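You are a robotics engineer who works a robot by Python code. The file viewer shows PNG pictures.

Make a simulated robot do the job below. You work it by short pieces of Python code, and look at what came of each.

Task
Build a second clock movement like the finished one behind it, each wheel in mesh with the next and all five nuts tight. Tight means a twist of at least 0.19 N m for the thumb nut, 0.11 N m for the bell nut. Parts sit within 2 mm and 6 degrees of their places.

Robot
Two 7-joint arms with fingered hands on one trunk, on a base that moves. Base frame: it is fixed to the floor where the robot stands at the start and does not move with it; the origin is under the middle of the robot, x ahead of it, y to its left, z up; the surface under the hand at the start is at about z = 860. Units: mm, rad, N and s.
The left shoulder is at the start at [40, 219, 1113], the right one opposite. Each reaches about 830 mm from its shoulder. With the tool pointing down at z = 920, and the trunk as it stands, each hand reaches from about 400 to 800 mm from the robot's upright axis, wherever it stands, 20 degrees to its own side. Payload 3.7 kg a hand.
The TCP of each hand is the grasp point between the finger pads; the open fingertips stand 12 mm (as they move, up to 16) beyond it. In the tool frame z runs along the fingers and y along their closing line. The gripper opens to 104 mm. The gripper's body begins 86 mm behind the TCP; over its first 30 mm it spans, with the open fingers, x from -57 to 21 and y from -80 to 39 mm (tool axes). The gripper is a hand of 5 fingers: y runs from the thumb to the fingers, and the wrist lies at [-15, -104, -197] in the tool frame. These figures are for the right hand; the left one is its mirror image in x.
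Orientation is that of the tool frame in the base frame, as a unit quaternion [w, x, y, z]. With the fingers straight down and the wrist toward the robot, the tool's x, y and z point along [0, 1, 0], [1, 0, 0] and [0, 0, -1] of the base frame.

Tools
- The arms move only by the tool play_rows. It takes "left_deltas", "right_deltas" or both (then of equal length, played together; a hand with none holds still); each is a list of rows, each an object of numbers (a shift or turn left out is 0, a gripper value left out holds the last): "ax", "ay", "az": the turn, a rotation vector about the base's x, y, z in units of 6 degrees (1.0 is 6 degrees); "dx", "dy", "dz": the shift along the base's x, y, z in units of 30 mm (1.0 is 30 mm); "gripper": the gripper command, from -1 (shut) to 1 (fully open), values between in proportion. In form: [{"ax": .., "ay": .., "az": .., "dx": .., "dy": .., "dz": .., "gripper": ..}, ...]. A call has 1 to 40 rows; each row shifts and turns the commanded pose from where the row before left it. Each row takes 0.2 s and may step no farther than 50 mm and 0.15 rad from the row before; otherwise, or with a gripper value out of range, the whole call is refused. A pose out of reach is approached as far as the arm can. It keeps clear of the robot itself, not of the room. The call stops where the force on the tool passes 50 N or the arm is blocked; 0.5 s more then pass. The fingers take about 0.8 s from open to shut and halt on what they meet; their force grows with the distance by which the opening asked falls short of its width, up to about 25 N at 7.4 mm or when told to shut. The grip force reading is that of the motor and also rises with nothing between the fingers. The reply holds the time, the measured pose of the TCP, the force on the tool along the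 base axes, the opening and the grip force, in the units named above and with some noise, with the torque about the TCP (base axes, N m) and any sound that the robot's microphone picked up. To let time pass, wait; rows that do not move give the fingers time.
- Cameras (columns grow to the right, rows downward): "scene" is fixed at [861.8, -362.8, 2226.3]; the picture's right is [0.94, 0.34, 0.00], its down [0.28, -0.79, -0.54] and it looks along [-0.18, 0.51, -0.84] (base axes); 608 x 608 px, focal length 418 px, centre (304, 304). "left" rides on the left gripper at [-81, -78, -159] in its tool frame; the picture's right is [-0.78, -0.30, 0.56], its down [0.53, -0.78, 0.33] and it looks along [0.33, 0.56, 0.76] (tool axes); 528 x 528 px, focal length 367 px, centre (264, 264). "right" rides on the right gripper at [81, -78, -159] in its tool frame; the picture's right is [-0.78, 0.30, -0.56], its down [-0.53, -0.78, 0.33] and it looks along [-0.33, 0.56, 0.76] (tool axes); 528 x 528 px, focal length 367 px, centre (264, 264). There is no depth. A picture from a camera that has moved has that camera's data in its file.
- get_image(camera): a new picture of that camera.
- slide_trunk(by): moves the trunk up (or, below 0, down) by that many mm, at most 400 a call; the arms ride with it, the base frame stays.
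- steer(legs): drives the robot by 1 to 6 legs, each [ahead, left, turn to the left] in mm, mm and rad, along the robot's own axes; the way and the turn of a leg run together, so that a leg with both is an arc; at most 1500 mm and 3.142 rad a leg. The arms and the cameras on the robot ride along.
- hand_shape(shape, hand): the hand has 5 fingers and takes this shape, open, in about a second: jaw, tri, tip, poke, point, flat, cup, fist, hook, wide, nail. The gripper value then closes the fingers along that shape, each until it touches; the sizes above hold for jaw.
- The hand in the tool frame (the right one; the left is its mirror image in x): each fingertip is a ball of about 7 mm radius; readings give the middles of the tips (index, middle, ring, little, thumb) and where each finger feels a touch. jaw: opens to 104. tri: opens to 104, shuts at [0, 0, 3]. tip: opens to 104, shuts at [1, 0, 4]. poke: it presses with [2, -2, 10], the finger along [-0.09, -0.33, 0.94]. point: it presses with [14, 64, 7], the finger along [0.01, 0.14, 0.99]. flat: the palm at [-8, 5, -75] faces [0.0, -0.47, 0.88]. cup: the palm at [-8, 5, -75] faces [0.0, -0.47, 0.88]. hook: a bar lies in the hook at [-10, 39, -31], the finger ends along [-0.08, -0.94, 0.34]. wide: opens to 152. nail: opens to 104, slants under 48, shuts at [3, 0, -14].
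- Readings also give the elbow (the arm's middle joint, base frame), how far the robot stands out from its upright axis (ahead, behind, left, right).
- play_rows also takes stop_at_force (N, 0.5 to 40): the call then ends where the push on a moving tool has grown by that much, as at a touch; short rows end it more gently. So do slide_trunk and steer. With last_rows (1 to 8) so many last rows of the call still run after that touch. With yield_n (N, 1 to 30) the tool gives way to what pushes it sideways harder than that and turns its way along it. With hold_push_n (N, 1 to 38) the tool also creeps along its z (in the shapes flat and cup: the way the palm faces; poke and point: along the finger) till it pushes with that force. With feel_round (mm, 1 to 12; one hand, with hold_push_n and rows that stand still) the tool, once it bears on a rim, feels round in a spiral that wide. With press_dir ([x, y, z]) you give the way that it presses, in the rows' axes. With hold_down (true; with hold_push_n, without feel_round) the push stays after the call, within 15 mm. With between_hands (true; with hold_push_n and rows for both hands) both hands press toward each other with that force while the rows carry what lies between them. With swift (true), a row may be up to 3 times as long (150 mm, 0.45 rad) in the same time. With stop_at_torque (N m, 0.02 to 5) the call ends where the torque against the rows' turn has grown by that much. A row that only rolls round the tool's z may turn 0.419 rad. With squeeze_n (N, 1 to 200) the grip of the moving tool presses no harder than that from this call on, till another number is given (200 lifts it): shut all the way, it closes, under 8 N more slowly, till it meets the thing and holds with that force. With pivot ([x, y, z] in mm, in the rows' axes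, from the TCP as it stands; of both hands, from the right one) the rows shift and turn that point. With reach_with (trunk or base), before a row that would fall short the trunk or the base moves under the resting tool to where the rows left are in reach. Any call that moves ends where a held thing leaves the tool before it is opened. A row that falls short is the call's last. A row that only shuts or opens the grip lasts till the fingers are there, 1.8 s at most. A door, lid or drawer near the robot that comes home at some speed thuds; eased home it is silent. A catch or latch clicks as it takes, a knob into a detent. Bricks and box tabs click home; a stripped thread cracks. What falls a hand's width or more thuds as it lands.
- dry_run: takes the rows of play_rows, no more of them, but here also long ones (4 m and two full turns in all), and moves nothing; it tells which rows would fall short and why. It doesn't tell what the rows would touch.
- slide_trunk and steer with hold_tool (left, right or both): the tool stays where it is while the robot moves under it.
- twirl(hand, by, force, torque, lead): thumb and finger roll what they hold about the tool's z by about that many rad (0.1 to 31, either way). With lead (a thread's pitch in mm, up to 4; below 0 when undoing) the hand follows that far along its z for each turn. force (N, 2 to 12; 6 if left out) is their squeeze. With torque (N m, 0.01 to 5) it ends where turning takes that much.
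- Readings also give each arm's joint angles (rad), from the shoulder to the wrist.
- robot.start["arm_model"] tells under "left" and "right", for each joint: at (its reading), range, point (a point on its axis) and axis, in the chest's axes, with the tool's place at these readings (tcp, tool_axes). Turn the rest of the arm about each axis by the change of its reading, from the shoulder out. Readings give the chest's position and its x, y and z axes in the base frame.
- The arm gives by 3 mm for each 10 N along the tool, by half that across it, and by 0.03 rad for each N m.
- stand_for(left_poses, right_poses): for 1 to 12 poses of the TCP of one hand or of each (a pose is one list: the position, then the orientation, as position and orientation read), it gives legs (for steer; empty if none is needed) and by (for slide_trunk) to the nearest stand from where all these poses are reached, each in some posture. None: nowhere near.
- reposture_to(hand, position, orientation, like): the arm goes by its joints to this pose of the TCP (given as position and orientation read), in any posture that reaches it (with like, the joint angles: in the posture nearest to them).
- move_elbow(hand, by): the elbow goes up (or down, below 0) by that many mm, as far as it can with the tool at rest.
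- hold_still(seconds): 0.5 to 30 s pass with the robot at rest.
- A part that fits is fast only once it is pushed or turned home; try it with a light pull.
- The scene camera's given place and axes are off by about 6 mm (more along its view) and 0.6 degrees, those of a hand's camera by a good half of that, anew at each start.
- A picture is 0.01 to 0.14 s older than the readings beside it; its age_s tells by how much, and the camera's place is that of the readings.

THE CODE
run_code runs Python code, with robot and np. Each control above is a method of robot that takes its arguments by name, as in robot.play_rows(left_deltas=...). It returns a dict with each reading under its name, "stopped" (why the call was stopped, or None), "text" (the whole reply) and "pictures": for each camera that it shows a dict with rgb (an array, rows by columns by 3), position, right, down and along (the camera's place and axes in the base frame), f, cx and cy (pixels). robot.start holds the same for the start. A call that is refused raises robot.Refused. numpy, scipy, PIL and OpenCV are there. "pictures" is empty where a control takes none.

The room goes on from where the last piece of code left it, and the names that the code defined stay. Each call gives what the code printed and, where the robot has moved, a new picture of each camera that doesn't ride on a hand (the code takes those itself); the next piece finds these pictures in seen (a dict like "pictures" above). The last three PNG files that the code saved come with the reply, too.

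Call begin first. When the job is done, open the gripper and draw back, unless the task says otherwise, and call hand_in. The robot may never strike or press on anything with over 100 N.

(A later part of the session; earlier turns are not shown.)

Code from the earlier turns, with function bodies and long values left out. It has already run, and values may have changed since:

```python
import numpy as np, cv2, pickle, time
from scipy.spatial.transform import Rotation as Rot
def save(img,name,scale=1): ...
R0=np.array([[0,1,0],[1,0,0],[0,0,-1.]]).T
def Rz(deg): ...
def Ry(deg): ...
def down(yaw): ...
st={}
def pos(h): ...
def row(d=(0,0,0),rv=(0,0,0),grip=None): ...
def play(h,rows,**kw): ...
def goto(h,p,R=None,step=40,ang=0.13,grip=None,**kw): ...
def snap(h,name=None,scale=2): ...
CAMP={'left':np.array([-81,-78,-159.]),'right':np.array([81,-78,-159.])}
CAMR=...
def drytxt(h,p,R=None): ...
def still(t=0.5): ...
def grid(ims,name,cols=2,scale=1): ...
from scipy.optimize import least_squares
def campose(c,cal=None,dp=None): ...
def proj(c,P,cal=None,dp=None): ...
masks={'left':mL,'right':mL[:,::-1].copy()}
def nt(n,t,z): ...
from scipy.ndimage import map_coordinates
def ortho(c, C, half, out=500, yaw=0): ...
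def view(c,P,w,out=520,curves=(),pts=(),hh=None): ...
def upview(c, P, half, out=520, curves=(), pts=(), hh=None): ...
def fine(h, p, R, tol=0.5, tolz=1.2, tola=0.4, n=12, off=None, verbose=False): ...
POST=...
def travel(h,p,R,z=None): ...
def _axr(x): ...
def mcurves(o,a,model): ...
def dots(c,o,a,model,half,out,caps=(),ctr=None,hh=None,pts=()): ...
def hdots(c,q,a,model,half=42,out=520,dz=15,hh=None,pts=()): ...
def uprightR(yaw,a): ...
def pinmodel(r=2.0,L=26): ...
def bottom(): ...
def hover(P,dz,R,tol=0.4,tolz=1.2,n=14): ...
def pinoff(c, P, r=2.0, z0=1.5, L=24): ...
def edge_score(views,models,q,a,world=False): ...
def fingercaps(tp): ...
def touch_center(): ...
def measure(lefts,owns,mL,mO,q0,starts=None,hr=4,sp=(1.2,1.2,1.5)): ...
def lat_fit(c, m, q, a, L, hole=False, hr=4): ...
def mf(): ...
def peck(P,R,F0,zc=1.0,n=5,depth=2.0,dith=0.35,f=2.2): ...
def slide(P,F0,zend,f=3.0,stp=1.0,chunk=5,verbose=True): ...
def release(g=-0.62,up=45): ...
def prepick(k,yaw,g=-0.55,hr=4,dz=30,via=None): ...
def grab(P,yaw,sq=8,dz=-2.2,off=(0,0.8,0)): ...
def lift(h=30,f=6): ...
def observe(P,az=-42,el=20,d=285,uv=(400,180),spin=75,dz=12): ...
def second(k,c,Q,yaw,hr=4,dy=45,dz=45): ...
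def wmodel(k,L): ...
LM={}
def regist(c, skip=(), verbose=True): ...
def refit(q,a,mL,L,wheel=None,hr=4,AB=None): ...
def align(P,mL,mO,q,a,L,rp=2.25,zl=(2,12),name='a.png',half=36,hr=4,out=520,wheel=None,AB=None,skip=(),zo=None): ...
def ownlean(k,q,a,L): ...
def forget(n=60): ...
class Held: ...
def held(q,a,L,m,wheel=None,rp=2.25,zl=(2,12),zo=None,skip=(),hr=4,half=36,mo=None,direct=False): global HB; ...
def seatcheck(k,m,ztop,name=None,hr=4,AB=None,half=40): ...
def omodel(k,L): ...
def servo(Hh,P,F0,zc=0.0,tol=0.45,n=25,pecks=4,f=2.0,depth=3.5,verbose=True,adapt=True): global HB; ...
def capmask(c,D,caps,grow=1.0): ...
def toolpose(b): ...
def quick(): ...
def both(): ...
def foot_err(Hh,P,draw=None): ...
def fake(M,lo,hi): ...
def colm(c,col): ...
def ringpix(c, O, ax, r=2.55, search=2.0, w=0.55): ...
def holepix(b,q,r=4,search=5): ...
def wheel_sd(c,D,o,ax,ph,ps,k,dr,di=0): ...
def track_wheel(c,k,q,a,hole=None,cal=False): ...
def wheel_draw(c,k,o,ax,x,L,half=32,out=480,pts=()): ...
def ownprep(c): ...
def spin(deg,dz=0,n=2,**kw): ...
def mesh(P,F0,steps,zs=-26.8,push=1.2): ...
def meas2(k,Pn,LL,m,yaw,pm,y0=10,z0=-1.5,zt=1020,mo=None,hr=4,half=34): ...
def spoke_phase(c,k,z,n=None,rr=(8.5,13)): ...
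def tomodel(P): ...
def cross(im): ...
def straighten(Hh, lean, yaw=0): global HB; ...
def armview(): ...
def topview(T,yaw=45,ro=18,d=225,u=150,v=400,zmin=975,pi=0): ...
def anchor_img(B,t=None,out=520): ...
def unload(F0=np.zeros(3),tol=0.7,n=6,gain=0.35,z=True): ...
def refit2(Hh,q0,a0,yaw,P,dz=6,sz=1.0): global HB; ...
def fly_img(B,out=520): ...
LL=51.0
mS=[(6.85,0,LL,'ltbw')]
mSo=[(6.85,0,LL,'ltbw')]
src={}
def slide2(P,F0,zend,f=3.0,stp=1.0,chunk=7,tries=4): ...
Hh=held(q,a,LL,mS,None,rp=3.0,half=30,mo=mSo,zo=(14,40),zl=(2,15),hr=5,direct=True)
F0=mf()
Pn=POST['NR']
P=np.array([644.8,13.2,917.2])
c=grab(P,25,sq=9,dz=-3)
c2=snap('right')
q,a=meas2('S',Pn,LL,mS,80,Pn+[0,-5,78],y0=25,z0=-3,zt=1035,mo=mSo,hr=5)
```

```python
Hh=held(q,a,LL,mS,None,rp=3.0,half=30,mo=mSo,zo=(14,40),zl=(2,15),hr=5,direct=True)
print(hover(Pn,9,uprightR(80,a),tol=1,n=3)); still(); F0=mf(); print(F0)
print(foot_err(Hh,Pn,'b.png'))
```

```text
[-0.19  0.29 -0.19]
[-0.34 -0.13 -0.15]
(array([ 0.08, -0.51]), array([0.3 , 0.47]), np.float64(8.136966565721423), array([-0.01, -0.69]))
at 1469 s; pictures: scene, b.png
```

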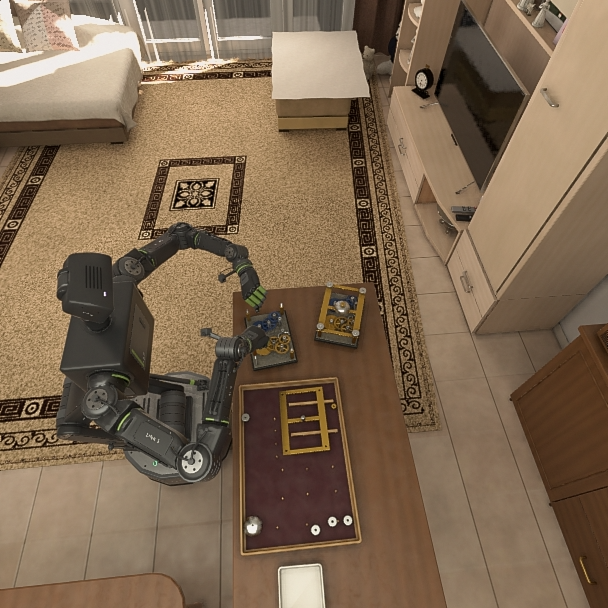

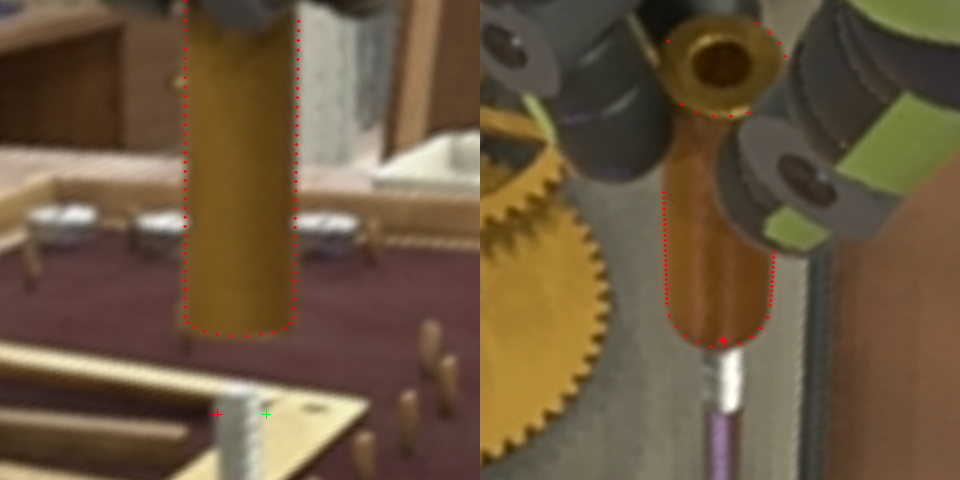

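```python
Hh.zl=(3,25)
Pt=servo(Hh,Pn,F0,tol=0.55); print(Pt)
if Pt is not None:
    print(slide2(Pt,F0,-72,f=3,tries=6),pos('right'))
A_,B_=both(); grid([upview(A_,Pn-[0,0,25],60,520,pts=[Pn,Pn-[0,0,69.2]]),upview(B_,Pn-[0,0,40],50,520)],'a.png')
```

```text
0 e [ 0.24 -0.41] z 8.3 lean [ 0.06 -0.69]
1 e [0.23 0.45] z 4.7 lean [ 0.68 -0.13]
2 e [ 0.27 -0.03] z 2.9 lean [ 0.6  -0.09]
peck to [0.13 0.33] z -4.4 F [ 0.37 -0.2  -0.05] 
[517.14 171.2  952.  ]
slide [  1.13  -0.57 -10.21] F [ 0.52  0.11 -0.52] 
slide [ -1.67  -0.47 -16.61] F [ 0.1   0.25 -0.52] 
slide [  0.43  -0.47 -23.21] F [ 0.2   0.03 -0.53] 
slide [ -0.27   0.43 -32.31] F [ 0.53 -0.11 -0.5 ] 
slide [ -0.07   0.93 -38.01] F [ 0.29 -1.51  0.72] 
slide [ -0.17  -0.27 -45.41] F [-0.16 -0.1  -0.24] 
slide [ -0.07  -1.07 -51.81] F [ 0.07 -0.27 -0.28] 
slide [  0.13   0.93 -58.21] F [-0.13 -0.7  -0.41] 
slide [ -0.47  -0.57 -66.01] F [-0.35  0.37 -0.22] 
slide [ -0.96  -0.97 -71.6 ] F [ 0.28 -0.33  2.48] 
slide [ -0.97  -1.17 -71.61] F [-0.16  0.43  3.  ] 
slide [ -0.47  -0.67 -71.21] F [ 0.62 -1.33  0.61] stop
slide [  0.53   0.63 -70.31] F [ 0.01 -1.14  0.46] stop
slide [  0.33  -1.18 -70.5 ] F [-0.35  0.23  0.33] stop
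slide [ -1.97  -0.18 -72.  ] F [ 0.41 -0.14  0.94] 
end [512.1 169.  929.4]
at 1505 s; pictures: scene, a.png
```

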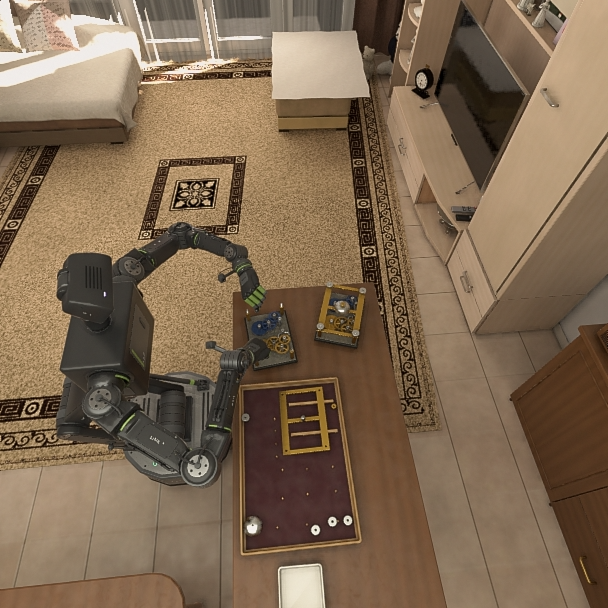

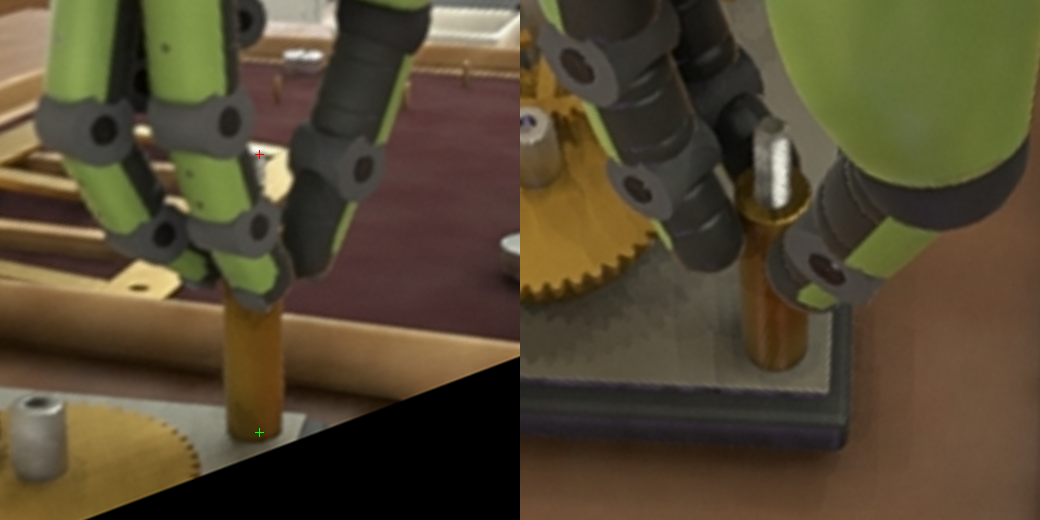

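```python
unload(F0); release(g=-0.62,up=70)
A_,B_=both(); i1=upview(A_,Pn-[0,0,25],60,520,pts=[Pn,Pn-[0,0,18],Pn-[0,0,69.2]])
i2=upview(B_,Pn-[0,0,25],60,520,pts=[Pn,Pn-[0,0,18],Pn-[0,0,69.2]])
grid([i1,i2],'a.png'); print(regist(B_,()))
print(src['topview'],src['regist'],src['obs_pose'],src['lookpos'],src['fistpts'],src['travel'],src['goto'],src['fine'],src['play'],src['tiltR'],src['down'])
```

```text
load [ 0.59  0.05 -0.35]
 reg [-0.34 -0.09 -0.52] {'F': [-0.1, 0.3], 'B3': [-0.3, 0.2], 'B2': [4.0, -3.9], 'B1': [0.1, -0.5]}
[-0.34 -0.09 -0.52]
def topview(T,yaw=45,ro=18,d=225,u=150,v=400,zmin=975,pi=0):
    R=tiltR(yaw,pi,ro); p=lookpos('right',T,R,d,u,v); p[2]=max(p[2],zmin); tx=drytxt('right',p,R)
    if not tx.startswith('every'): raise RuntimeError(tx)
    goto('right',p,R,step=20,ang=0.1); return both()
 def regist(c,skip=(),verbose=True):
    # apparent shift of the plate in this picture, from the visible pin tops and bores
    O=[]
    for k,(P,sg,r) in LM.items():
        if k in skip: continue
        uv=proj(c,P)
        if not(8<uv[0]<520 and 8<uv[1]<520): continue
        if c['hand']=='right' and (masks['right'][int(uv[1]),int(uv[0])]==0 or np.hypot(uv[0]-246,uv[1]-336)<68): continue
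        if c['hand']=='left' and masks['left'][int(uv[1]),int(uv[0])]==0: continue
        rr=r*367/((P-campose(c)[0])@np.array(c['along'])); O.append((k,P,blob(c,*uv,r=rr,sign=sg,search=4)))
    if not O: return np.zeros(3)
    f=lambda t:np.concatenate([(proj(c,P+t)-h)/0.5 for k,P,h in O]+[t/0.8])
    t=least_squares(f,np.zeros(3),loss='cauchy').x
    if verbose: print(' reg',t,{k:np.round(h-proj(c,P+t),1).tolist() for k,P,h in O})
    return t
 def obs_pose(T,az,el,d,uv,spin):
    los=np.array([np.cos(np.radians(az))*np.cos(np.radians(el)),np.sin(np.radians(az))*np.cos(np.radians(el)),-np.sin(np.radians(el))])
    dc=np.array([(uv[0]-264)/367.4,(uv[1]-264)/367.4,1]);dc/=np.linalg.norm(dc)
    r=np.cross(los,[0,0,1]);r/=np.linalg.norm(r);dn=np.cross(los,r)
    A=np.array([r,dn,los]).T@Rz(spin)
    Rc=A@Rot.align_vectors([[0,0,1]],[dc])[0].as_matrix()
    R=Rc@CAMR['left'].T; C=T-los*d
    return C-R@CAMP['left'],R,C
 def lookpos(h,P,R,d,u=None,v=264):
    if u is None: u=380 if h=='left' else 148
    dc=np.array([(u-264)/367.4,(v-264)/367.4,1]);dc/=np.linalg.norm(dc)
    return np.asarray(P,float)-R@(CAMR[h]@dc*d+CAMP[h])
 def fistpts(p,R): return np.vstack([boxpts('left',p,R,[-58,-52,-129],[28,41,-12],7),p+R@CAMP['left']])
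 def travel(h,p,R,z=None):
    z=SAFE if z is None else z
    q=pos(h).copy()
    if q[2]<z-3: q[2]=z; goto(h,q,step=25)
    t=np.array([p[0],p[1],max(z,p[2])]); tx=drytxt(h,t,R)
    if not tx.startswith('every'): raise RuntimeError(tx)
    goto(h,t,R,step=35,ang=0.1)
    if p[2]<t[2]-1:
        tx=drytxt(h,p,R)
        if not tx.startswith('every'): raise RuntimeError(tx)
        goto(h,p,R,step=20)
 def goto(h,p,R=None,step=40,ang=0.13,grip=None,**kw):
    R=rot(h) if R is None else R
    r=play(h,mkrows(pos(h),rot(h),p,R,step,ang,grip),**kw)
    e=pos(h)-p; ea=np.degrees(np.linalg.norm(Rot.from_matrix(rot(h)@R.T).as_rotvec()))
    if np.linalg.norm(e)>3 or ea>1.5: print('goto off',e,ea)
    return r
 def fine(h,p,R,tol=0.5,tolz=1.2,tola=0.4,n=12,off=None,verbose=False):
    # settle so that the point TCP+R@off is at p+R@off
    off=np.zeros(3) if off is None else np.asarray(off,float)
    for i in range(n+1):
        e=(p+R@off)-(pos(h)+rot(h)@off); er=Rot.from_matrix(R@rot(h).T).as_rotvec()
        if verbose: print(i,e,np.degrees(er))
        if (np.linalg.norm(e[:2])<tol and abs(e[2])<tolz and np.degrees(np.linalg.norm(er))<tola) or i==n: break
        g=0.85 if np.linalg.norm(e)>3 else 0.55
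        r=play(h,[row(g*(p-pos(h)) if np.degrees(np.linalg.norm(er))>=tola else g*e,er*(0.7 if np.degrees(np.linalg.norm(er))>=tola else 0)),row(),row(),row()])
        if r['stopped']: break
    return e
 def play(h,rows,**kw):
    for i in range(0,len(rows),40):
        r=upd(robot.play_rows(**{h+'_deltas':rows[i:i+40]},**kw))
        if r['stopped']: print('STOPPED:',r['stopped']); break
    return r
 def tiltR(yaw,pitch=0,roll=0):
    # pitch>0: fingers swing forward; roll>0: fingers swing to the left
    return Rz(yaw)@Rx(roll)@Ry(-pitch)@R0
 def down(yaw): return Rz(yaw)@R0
at 1514 s; pictures: scene, a.png
```

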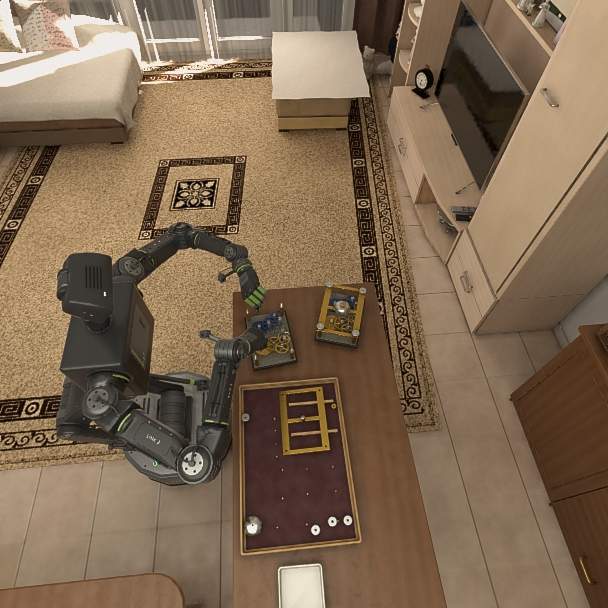

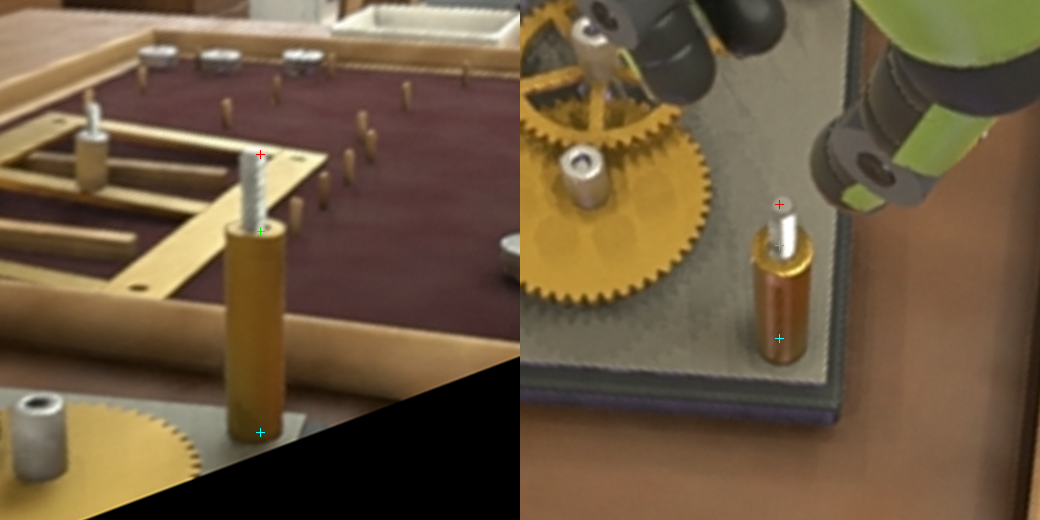

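```python
goto('right',pos('right')+[0,0,35],step=20)
FC=np.array([734.9,43.2,874.0])
travel('right',nt(640,-240,1035),down(25),z=1035)
a_,f1=topview(FC,yaw=25,ro=18,d=290,u=170,v=360)
save(f1['rgb'],'a.png',2); save(ortho(f1,FC,130,900,25),'b.png')
```

```text
goto off [ 2.53  1.84 -0.1 ] 0.36257970356151703
at 1519 s; pictures: scene, a.png, b.png
```

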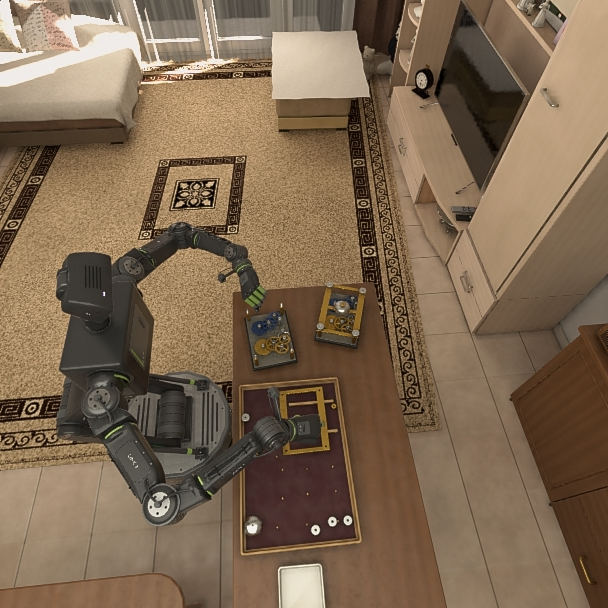

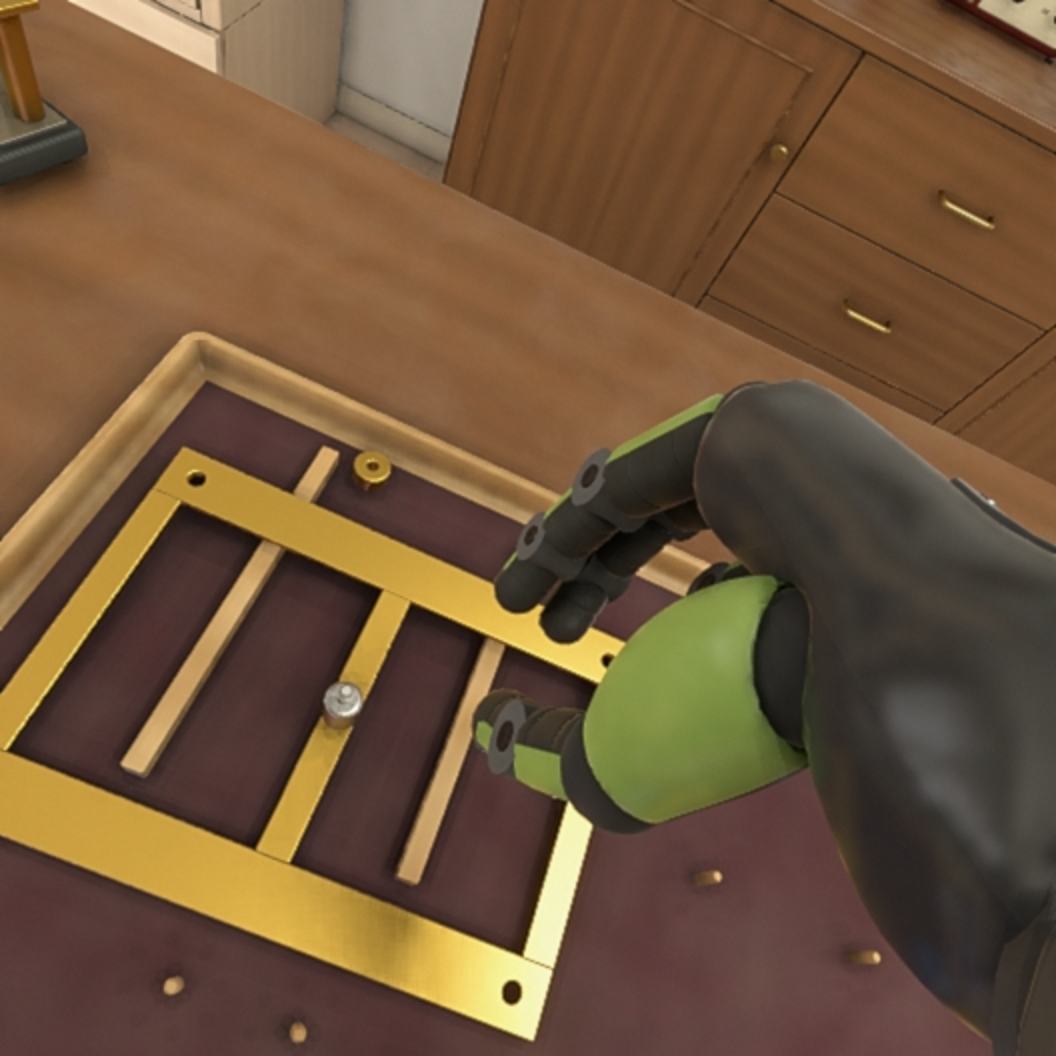

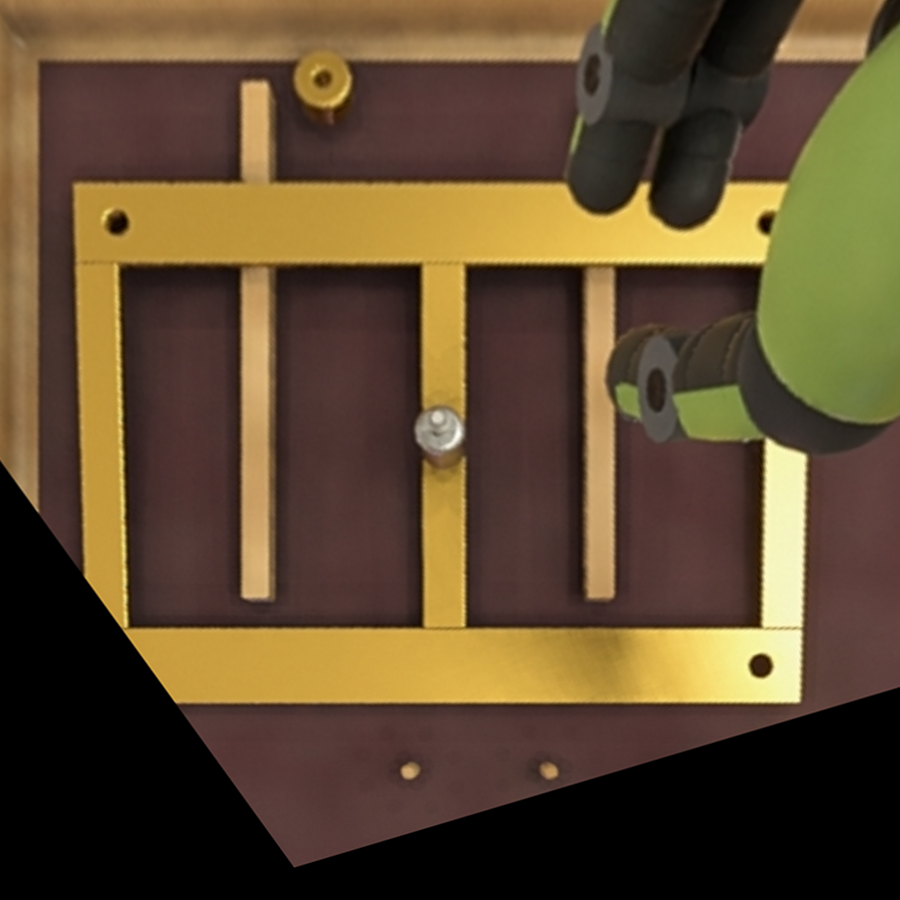

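```python
a_,f2=topview(FC,yaw=70,ro=10,d=290,u=150,v=330)
a_,f3=topview(FC,yaw=40,ro=0,d=250,u=120,v=330)
grid([f2['rgb'],f3['rgb']],'a.png',2,1.6)
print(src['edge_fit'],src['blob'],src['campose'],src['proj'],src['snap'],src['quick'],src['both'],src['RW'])
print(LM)
```

```text
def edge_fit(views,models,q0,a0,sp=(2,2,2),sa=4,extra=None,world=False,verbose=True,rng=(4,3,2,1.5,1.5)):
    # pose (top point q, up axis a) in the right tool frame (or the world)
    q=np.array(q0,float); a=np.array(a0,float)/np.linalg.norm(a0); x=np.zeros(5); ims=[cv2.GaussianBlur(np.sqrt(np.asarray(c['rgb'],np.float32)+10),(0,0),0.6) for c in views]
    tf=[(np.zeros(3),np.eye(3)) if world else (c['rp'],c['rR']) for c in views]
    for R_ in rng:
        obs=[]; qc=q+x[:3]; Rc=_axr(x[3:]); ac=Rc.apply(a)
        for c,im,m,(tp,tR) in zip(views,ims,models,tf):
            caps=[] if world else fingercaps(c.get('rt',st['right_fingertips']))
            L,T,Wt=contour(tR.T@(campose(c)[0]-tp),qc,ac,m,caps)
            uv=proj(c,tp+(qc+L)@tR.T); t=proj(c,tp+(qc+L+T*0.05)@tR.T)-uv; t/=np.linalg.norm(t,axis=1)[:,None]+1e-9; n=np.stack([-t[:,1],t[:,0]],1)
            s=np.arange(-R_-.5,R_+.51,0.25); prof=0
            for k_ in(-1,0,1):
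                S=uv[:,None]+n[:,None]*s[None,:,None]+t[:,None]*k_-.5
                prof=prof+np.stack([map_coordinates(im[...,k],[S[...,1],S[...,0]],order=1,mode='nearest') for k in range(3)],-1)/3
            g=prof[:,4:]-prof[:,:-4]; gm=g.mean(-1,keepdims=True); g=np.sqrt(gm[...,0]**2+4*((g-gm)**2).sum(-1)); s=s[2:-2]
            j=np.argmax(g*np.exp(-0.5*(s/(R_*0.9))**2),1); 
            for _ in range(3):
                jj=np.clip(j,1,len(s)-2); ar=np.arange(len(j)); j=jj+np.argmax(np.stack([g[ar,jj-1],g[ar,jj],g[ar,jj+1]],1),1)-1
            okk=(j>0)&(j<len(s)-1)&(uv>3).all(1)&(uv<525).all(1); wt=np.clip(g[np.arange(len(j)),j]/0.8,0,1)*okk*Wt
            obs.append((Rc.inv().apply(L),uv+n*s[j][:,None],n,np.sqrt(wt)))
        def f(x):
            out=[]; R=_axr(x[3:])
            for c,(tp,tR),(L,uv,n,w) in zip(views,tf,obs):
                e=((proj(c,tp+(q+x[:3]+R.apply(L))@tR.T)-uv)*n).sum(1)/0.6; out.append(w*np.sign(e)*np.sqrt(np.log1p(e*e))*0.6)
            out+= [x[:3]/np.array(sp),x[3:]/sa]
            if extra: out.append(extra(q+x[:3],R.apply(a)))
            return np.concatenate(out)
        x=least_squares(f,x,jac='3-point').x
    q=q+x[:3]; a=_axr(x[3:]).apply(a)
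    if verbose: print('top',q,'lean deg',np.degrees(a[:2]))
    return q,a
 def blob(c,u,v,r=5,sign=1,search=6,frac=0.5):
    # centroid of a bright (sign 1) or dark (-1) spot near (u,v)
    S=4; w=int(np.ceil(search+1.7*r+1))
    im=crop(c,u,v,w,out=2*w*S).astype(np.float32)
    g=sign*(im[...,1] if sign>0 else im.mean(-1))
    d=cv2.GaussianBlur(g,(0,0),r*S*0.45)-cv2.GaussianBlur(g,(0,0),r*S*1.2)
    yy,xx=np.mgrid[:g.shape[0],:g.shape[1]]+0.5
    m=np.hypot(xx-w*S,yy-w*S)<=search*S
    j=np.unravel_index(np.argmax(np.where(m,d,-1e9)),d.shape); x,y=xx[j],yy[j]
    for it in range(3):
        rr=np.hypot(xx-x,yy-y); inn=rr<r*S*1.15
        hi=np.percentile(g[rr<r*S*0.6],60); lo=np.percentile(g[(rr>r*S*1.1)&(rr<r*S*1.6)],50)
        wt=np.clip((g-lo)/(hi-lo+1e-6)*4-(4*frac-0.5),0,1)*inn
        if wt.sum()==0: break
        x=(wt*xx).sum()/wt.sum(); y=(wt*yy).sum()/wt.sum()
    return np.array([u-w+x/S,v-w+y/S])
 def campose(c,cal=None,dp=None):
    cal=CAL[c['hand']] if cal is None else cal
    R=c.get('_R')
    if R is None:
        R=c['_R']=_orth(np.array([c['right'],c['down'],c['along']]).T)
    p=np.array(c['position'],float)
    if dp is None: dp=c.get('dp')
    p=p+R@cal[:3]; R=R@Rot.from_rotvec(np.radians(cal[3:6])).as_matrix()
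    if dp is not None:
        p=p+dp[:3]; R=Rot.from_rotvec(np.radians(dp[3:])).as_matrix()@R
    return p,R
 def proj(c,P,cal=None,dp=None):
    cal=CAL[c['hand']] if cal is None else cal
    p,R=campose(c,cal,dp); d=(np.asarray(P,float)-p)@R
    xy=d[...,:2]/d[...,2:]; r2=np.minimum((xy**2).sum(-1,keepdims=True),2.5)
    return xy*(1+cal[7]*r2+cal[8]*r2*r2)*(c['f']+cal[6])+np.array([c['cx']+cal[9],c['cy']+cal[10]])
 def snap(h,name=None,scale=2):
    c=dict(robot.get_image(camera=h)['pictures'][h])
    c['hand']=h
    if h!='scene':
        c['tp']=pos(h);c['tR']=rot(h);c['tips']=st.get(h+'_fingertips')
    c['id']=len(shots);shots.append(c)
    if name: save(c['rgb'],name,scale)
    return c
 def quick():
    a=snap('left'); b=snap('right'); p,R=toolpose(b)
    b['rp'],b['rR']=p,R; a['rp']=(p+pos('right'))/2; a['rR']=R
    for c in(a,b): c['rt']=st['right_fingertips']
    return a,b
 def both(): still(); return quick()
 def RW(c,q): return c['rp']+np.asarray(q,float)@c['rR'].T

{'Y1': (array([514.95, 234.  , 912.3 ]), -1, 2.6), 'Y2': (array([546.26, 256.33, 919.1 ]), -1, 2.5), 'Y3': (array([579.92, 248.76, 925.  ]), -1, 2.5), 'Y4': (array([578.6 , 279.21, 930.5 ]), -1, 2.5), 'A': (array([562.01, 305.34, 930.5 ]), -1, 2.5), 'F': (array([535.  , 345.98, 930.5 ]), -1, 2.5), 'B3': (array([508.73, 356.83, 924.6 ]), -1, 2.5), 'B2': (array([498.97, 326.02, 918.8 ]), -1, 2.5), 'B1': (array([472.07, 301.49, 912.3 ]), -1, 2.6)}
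at 1524 s; pictures: scene, a.png
```

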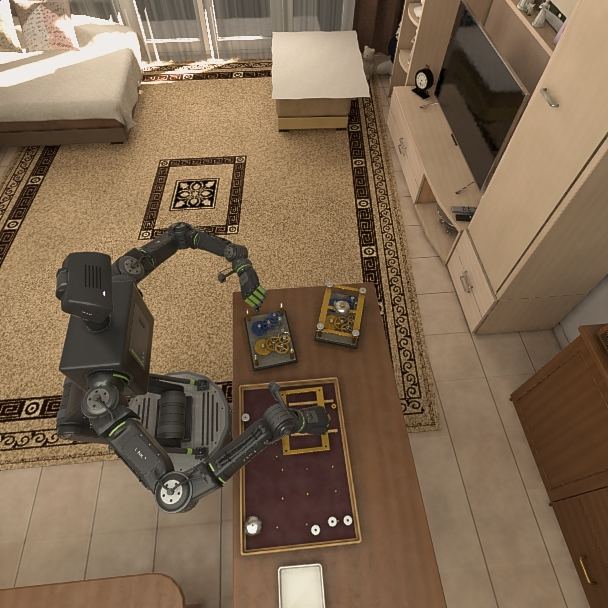

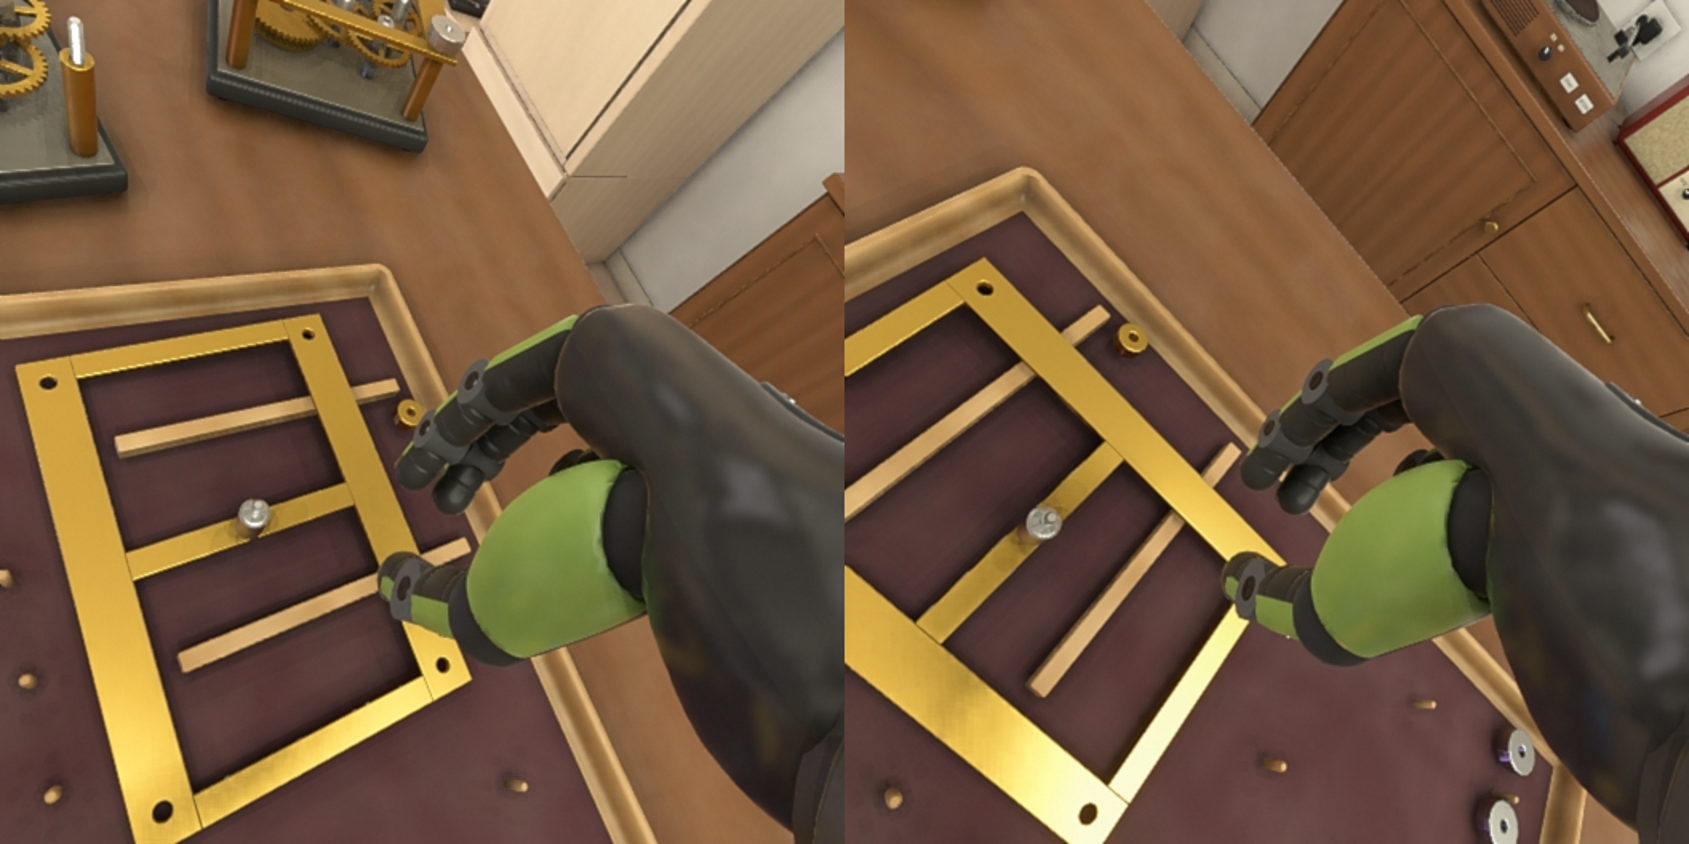

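```python
code=r'''
FG=dict(hu=62.9,hv=92.8,ou=73.9,ov=103.8,iu=51.9,iv=91.8,mw=6.0,hr=3.6)
def fpoints(G,step=4.0):
    # points on the top face's boundary, with outward normal (2d), tangent, weight
    P=[];N=[];W=[]
    def seg(p0,p1,n,k):
        s=(np.arange(k)+.5)/k; p0=np.array(p0,float);p1=np.array(p1,float)
        for x in s: P.append(p0+(p1-p0)*x);N.append(n);W.append(1)
    for su in(-1,1):
        seg((su*G['ou'],-G['ov']+2),(su*G['ou'],G['ov']-2),(su,0),48)
        for sv in(-1,1): seg((su*G['iu'],sv*(G['mw']+3)),(su*G['iu'],sv*(G['iv']-3)),(-su,0),20)
    for sv in(-1,1):
        seg((-G['ou']+2,sv*G['ov']),(G['ou']-2,sv*G['ov']),(0,sv),36)
        seg((-G['iu']+3,sv*G['iv']),(G['iu']-3,sv*G['iv']),(0,-sv),24)
        for su in(-1,1): seg((su*18,sv*G['mw']),(su*(G['iu']-3),sv*G['mw']),(0,sv),8)
    for su in(-1,1):
        for sv in(-1,1):
            for t in np.arange(16)*np.pi/8:
                d=np.array([np.cos(t),np.sin(t)]); P.append(np.array([su*G['hu'],sv*G['hv']])+G['hr']*d);N.append(-d);W.append(1)
    P=np.c_[np.array(P),np.zeros(len(P))]; N=np.c_[np.array(N,float),np.zeros(len(N))]
    return P,N,np.cross([0,0,1],N)
def fobs(c,o,R,G,rng,mask=None,side=0.25):
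    if '_im' not in c: c['_im']=cv2.GaussianBlur(np.sqrt(np.asarray(c['rgb'],np.float32)+10),(0,0),0.6)
    im=c['_im']; P,N,T=fpoints(G); Pw=o+P@R.T; Nw=N@R.T; cp,cR=campose(c)
    uv=proj(c,Pw); t=proj(c,Pw+0.05*T@R.T)-uv; t/=np.linalg.norm(t,axis=1)[:,None]+1e-9; n=np.stack([-t[:,1],t[:,0]],1)
    los=cp-Pw; D=np.linalg.norm(los,axis=1); face=(Nw*los).sum(1)/D
    w=np.where(face>0.08,side,1.0)*((Pw-cp)@cR[:,2]>30)*(uv>4).all(1)*(uv<524).all(1)
    if mask is not None: w=w*mask(uv,Pw)
    s=np.arange(-rng-.5,rng+.51,0.25); prof=0
    for k_ in(-1,0,1):
        S=uv[:,None]+n[:,None]*s[None,:,None]+t[:,None]*k_*0.7-.5
        prof=prof+np.stack([map_coordinates(im[...,k],[S[...,1],S[...,0]],order=1,mode='nearest') for k in range(3)],-1)/3
    g=prof[:,4:]-prof[:,:-4]; gm=g.mean(-1,keepdims=True); g=np.sqrt(gm[...,0]**2+4*((g-gm)**2).sum(-1)); s=s[2:-2]
    j=np.argmax(g*np.exp(-0.5*(s/(rng*0.9))**2),1); ar=np.arange(len(j))
    for _ in range(3):
        jj=np.clip(j,1,len(s)-2); j=jj+np.argmax(np.stack([g[ar,jj-1],g[ar,jj],g[ar,jj+1]],1),1)-1
    w=w*(j>0)*(j<len(s)-1)*np.clip(g[ar,j]/1.0,0,1)
    k=w>0.02
    return k,(uv+n*s[j][:,None])[k],n[k],np.sqrt(w[k])
def fpose(o,R,x): return o+x[:3],Rot.from_rotvec(np.radians(x[3:6])).as_matrix()@R
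def rob(e): return np.sign(e)*np.sqrt(np.log1p(e*e))
def ffit(views,o,R,G=FG,rngs=(8,5,3,2,1.5),masks_=None,geom=(),percam=0.0,prior=(20,20,20,10,10,10)):
    G=dict(G); nv=len(views); x=np.zeros(6+len(geom)+(6*nv if percam else 0)); masks_=masks_ or [None]*nv
    def unpack(x):
        g=dict(G); 
        for i,k in enumerate(geom): g[k]=G[k]+x[6+i]
        return (*fpose(o,R,x),g,(x[6+len(geom):].reshape(nv,6) if percam else [None]*nv))
    for rg in rngs:
        o1,R1,g,dps=unpack(x); obs=[]
        for c,m,dp in zip(views,masks_,dps):
            c2=dict(c); 
            if dp is not None: c2['dp']=dp
            obs.append(fobs(c2,o1,R1,g,rg,m)); c['_im']=c2['_im']
        sc=max(0.5,rg/4)
        def f(x):
            o1,R1,g,dps=unpack(x); P=o1+fpoints(g)[0]@R1.T if geom else o1+P0@R1.T; out=[x[:6]/np.array(prior)]
            for c,(k,uv,n,w),dp in zip(views,obs,dps):
                out.append(0.6*w*rob(((proj(c,P[k],dp=dp)-uv)*n).sum(1)/sc))
                if dp is not None: out.append(dp/np.array([.5,.5,.5,.1,.1,.1])/percam)
            return np.concatenate(out)
        P0=fpoints(G)[0]
        x=least_squares(f,x).x
    o1,R1,g,dps=unpack(x); P=o1+fpoints(g)[0]@R1.T
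    q=[(int(k.sum()),round(float(np.median(np.abs(((proj(c,P[k],dp=dp)-uv)*n).sum(1))[w>0.8])),2) if (w>0.8).any() else None) for c,(k,uv,n,w),dp in zip(views,obs,dps)]
    return o1,R1,g,dps,q
def fdraw(c,o,R,G=FG,dp=None,scale=2,pts=()):
    im=cv2.resize(np.asarray(c['rgb']).astype(np.uint8),None,fx=scale,fy=scale,interpolation=cv2.INTER_CUBIC)
    P=o+fpoints(G)[0]@R.T; cp,cR=campose(c)
    for uv in proj(c,P[(P-cp)@cR[:,2]>30],dp=dp): cv2.circle(im,tuple(np.round((uv*scale-.5)*16).astype(int).tolist()),12,(255,0,0),-1,cv2.LINE_AA,4)
    for p in pts: cv2.drawMarker(im,tuple(int(x) for x in np.round(proj(c,p,dp=dp)*scale-.5)),(0,255,255),cv2.MARKER_CROSS,9,1)
    return im
def fdesc(o,R): return 'o %s yaw %.2f lean(x,y) %s'%(np.round(o,2),np.degrees(np.arctan2(R[1,0]-R[0,1],R[0,0]+R[1,1])),np.round(np.degrees(R[:2,2]),2))
def ownmask(uv,Pw):
    u=np.clip(uv.astype(int),0,527); return (masks['right'][u[:,1],u[:,0]]>0)*(np.hypot(uv[:,0]-246,uv[:,1]-336)>40)
'''
open('/workdir/lib36.py','w').write(code); exec(code)
Rf0=Rz(25)@Ry(-3.8)
o,R,g,dps,qq=ffit([f1,f2,f3],FC,Rf0,masks_=[ownmask]*3,geom=('hu','hv','ou','ov','iu','iv','mw','hr'),percam=1.0)
print(fdesc(o,R),{k:round(v,2) for k,v in g.items()},qq,dps)
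Fo,FRm,Fg=o,R,g
grid([fdraw(f2,o,R,g,dps[1],pts=[o+R[:,2]*22,o+R[:,2]*33]),fdraw(f1,o,R,g,dps[0],pts=[o+R[:,2]*22,o+R[:,2]*33])],'a.png')
for a_,b_ in(('FR','FL'),('NR','NL'),('FR','NR'),('FL','NL'),('FR','NL'),('FL','NR')): print(a_,b_,np.linalg.norm(POST[a_]-POST[b_]))
```

```text
o [735.09  44.98 871.88] yaw 24.99 lean(x,y) [-3.84 -1.84] {'hu': np.float64(63.52), 'hv': np.float64(93.68), 'ou': np.float64(74.56), 'ov': np.float64(105.91), 'iu': np.float64(52.22), 'iv': np.float64(93.39), 'mw': np.float64(6.35), 'hr': np.float64(3.23)} [(274, 0.01), (344, 0.02), (252, 0.02)] [[-0.17 -0.29  0.38 -0.03  0.01 -0.01]
 [ 0.22  0.27 -0.35  0.03 -0.04 -0.04]
 [-0.06  0.01 -0.03 -0.01  0.03  0.04]]
FR FL 185.68637354221406
NR NL 185.50488550282313
FR NR 125.83517218846954
FL NL 125.77487584742977
FR NL 224.2096785798276
FL NR 224.2215093944812
at 1524 s; pictures: none, as the robot has not moved
```

```python
G0={k:v/1.0097 for k,v in Fg.items()}; G0.update(hu=62.9,hv=92.8)
o,R,g,dps,qq=ffit([f1,f2,f3],Fo+[0,0,2],FRm,G=G0,masks_=[ownmask]*3,geom=('ou','ov','iu','iv','mw','hr'),percam=1.5,rngs=(4,3,2,1.5))
print(fdesc(o,R),{k:round(float(v),2) for k,v in g.items()},qq,dps)
Fo,FRm,Fg=o,R,g
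grid([fdraw(f2,o,R,g,dps[1],pts=[o+R[:,2]*22,o+R[:,2]*33])[:,:760],fdraw(f1,o,R,g,dps[0],pts=[o+R[:,2]*22,o+R[:,2]*33])[:,:760]],'c.png')
```

```text
o [734.53  44.52 874.49] yaw 24.99 lean(x,y) [-3.83 -1.83] {'hu': 62.9, 'hv': 92.8, 'ou': 73.85, 'ov': 104.91, 'iu': 51.73, 'iv': 92.51, 'mw': 6.3, 'hr': 3.19} [(274, 0.01), (344, 0.02), (252, 0.22)] [[-0.15 -0.33  0.36 -0.03 -0.   -0.01]
 [ 0.08  0.5  -0.44  0.04 -0.03 -0.05]
 [ 0.07 -0.17  0.08 -0.02  0.02  0.05]]
at 1524 s; pictures: c.png
```

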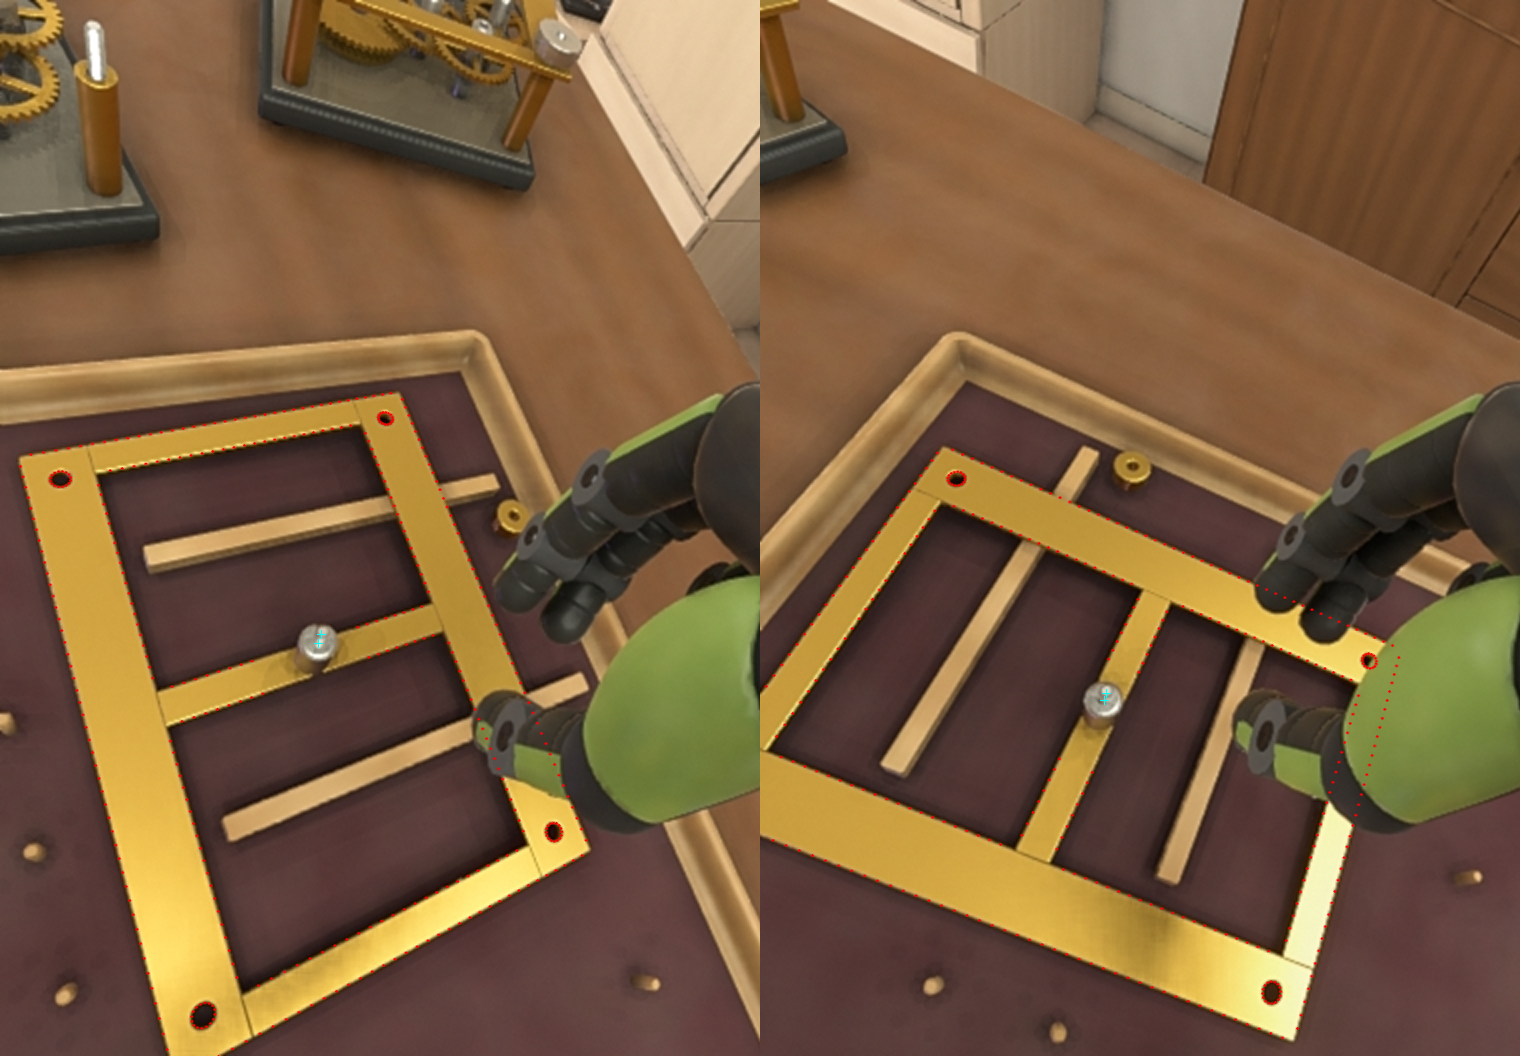

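```python
FG.update({k:float(v) for k,v in Fg.items()})
def camview(h,p,R,P):
    d=(np.asarray(P)-(p+R@CAMP[h]))@(R@CAMR[h]); return d[...,:2]/d[...,2:]*367.4+264,d[...,2]
PC=np.mean(list(POST.values()),0); print(PC)
vu=(POST['FR']+POST['FL']-POST['NR']-POST['NL'])/2; vv=(POST['FL']+POST['NL']-POST['FR']-POST['NR'])/2
PY=(np.degrees(np.arctan2(vu[1],vu[0]))*126**2+(np.degrees(np.arctan2(vv[1],vv[0]))-90)*186**2)/(126**2+186**2); print(PY,np.degrees(np.arctan2(vu[1],vu[0])),np.degrees(np.arctan2(vv[1],vv[0]))-90)
for yaw in range(0,101,10):
    p=PC+[0,0,4+16]; R=down(yaw); out={}
    for k,P in POST.items():
        uv,z=camview('right',p,R,P+[0,0,4]); vis=(uv>5).all() and (uv<523).all() and masks['right'][int(uv[1]),int(uv[0])]>0
        out[k]=(uv.round().astype(int).tolist(),bool(vis))
    Pp=PC+[0,0,4]+fpoints(FG)[0]@Rz(PY).T; uv,z=camview('right',p,R,Pp); m=(uv>5).all(1)&(uv<523).all(1); 
    print(yaw,out,int((ownmask(uv,Pp)*m).sum()))
save(masks['right']*255 if masks['right'].max()<=1 else masks['right'],'a.png')
```

```text
[519.74 282.65 952.  ]
32.380817859809746 32.38304877399185 32.37979410002379
0 {'FR': ([336, 244], False), 'FL': ([51, 217], True), 'NL': ([51, 535], False), 'NR': ([379, 423], True)} 227
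10 {'FR': ([350, 266], False), 'FL': ([81, 192], True), 'NL': ([20, 490], True), 'NR': ([373, 454], True)} 259
20 {'FR': ([361, 289], False), 'FL': ([111, 174], True), 'NL': ([1, 438], False), 'NR': ([362, 484], True)} 248
30 {'FR': ([371, 315], False), 'FL': ([142, 164], True), 'NL': ([-8, 384], False), 'NR': ([346, 514], True)} 235
40 {'FR': ([377, 341], False), 'FL': ([172, 160], True), 'NL': ([-4, 332], False), 'NR': ([325, 542], False)} 218
50 {'FR': ([381, 369], False), 'FL': ([201, 161], True), 'NL': ([9, 284], True), 'NR': ([298, 567], False)} 228
60 {'FR': ([381, 398], False), 'FL': ([229, 166], True), 'NL': ([30, 244], True), 'NR': ([266, 586], False)} 238
70 {'FR': ([378, 428], True), 'FL': ([254, 175], True), 'NL': ([57, 212], True), 'NR': ([227, 599], False)} 255
80 {'FR': ([371, 459], True), 'FL': ([277, 188], True), 'NL': ([86, 188], True), 'NR': ([185, 602], False)} 250
90 {'FR': ([360, 489], True), 'FL': ([298, 203], True), 'NL': ([117, 172], True), 'NR': ([141, 595], False)} 239
100 {'FR': ([343, 519], True), 'FL': ([317, 221], False), 'NL': ([148, 163], True), 'NR': ([97, 574], False)} 199
at 1524 s; pictures: a.png
```

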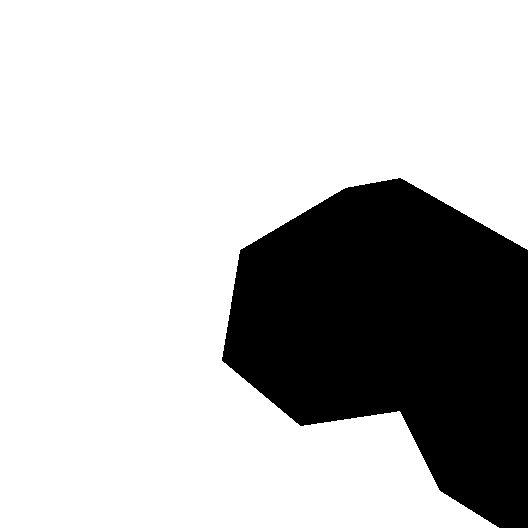

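```python
Rg=FRm@Rz(-22)@R0; ax=FRm[:,2]; ST=Fo+ax*22
pre=ST+ax*32
print(drytxt('right',pre,Rg)[:100]); print(drytxt('right',PC+[0,0,0],down(10.4))[:100])
goto('right',pre+[0,0,30],Rg,step=20,ang=0.08); play('right',[row(grip=-0.48)]); goto('right',pre,Rg,step=10); fine('right',pre,Rg,tol=1); still()
c=snap('right')
o,R,g,dps,qq=ffit([c],Fo,FRm,masks_=[ownmask],rngs=(4,3,2,1.5)); print(fdesc(o,R),qq)
cv=lambda z,r:np.array([o+R@[r*np.cos(t),r*np.sin(t),z] for t in np.linspace(0,2*np.pi,40)])
grid([view(c,ST,40,700,curves=[cv(0,6),cv(22,6),cv(33,2)]),view(c,ST,40,700)],'c.png')
```

```text
every row is in reach
every row is in reach
o [734.42  44.96 873.34] yaw 24.99 lean(x,y) [-4.08 -1.72] [(273, 0.24)]
at 1532 s; pictures: scene, c.png
```

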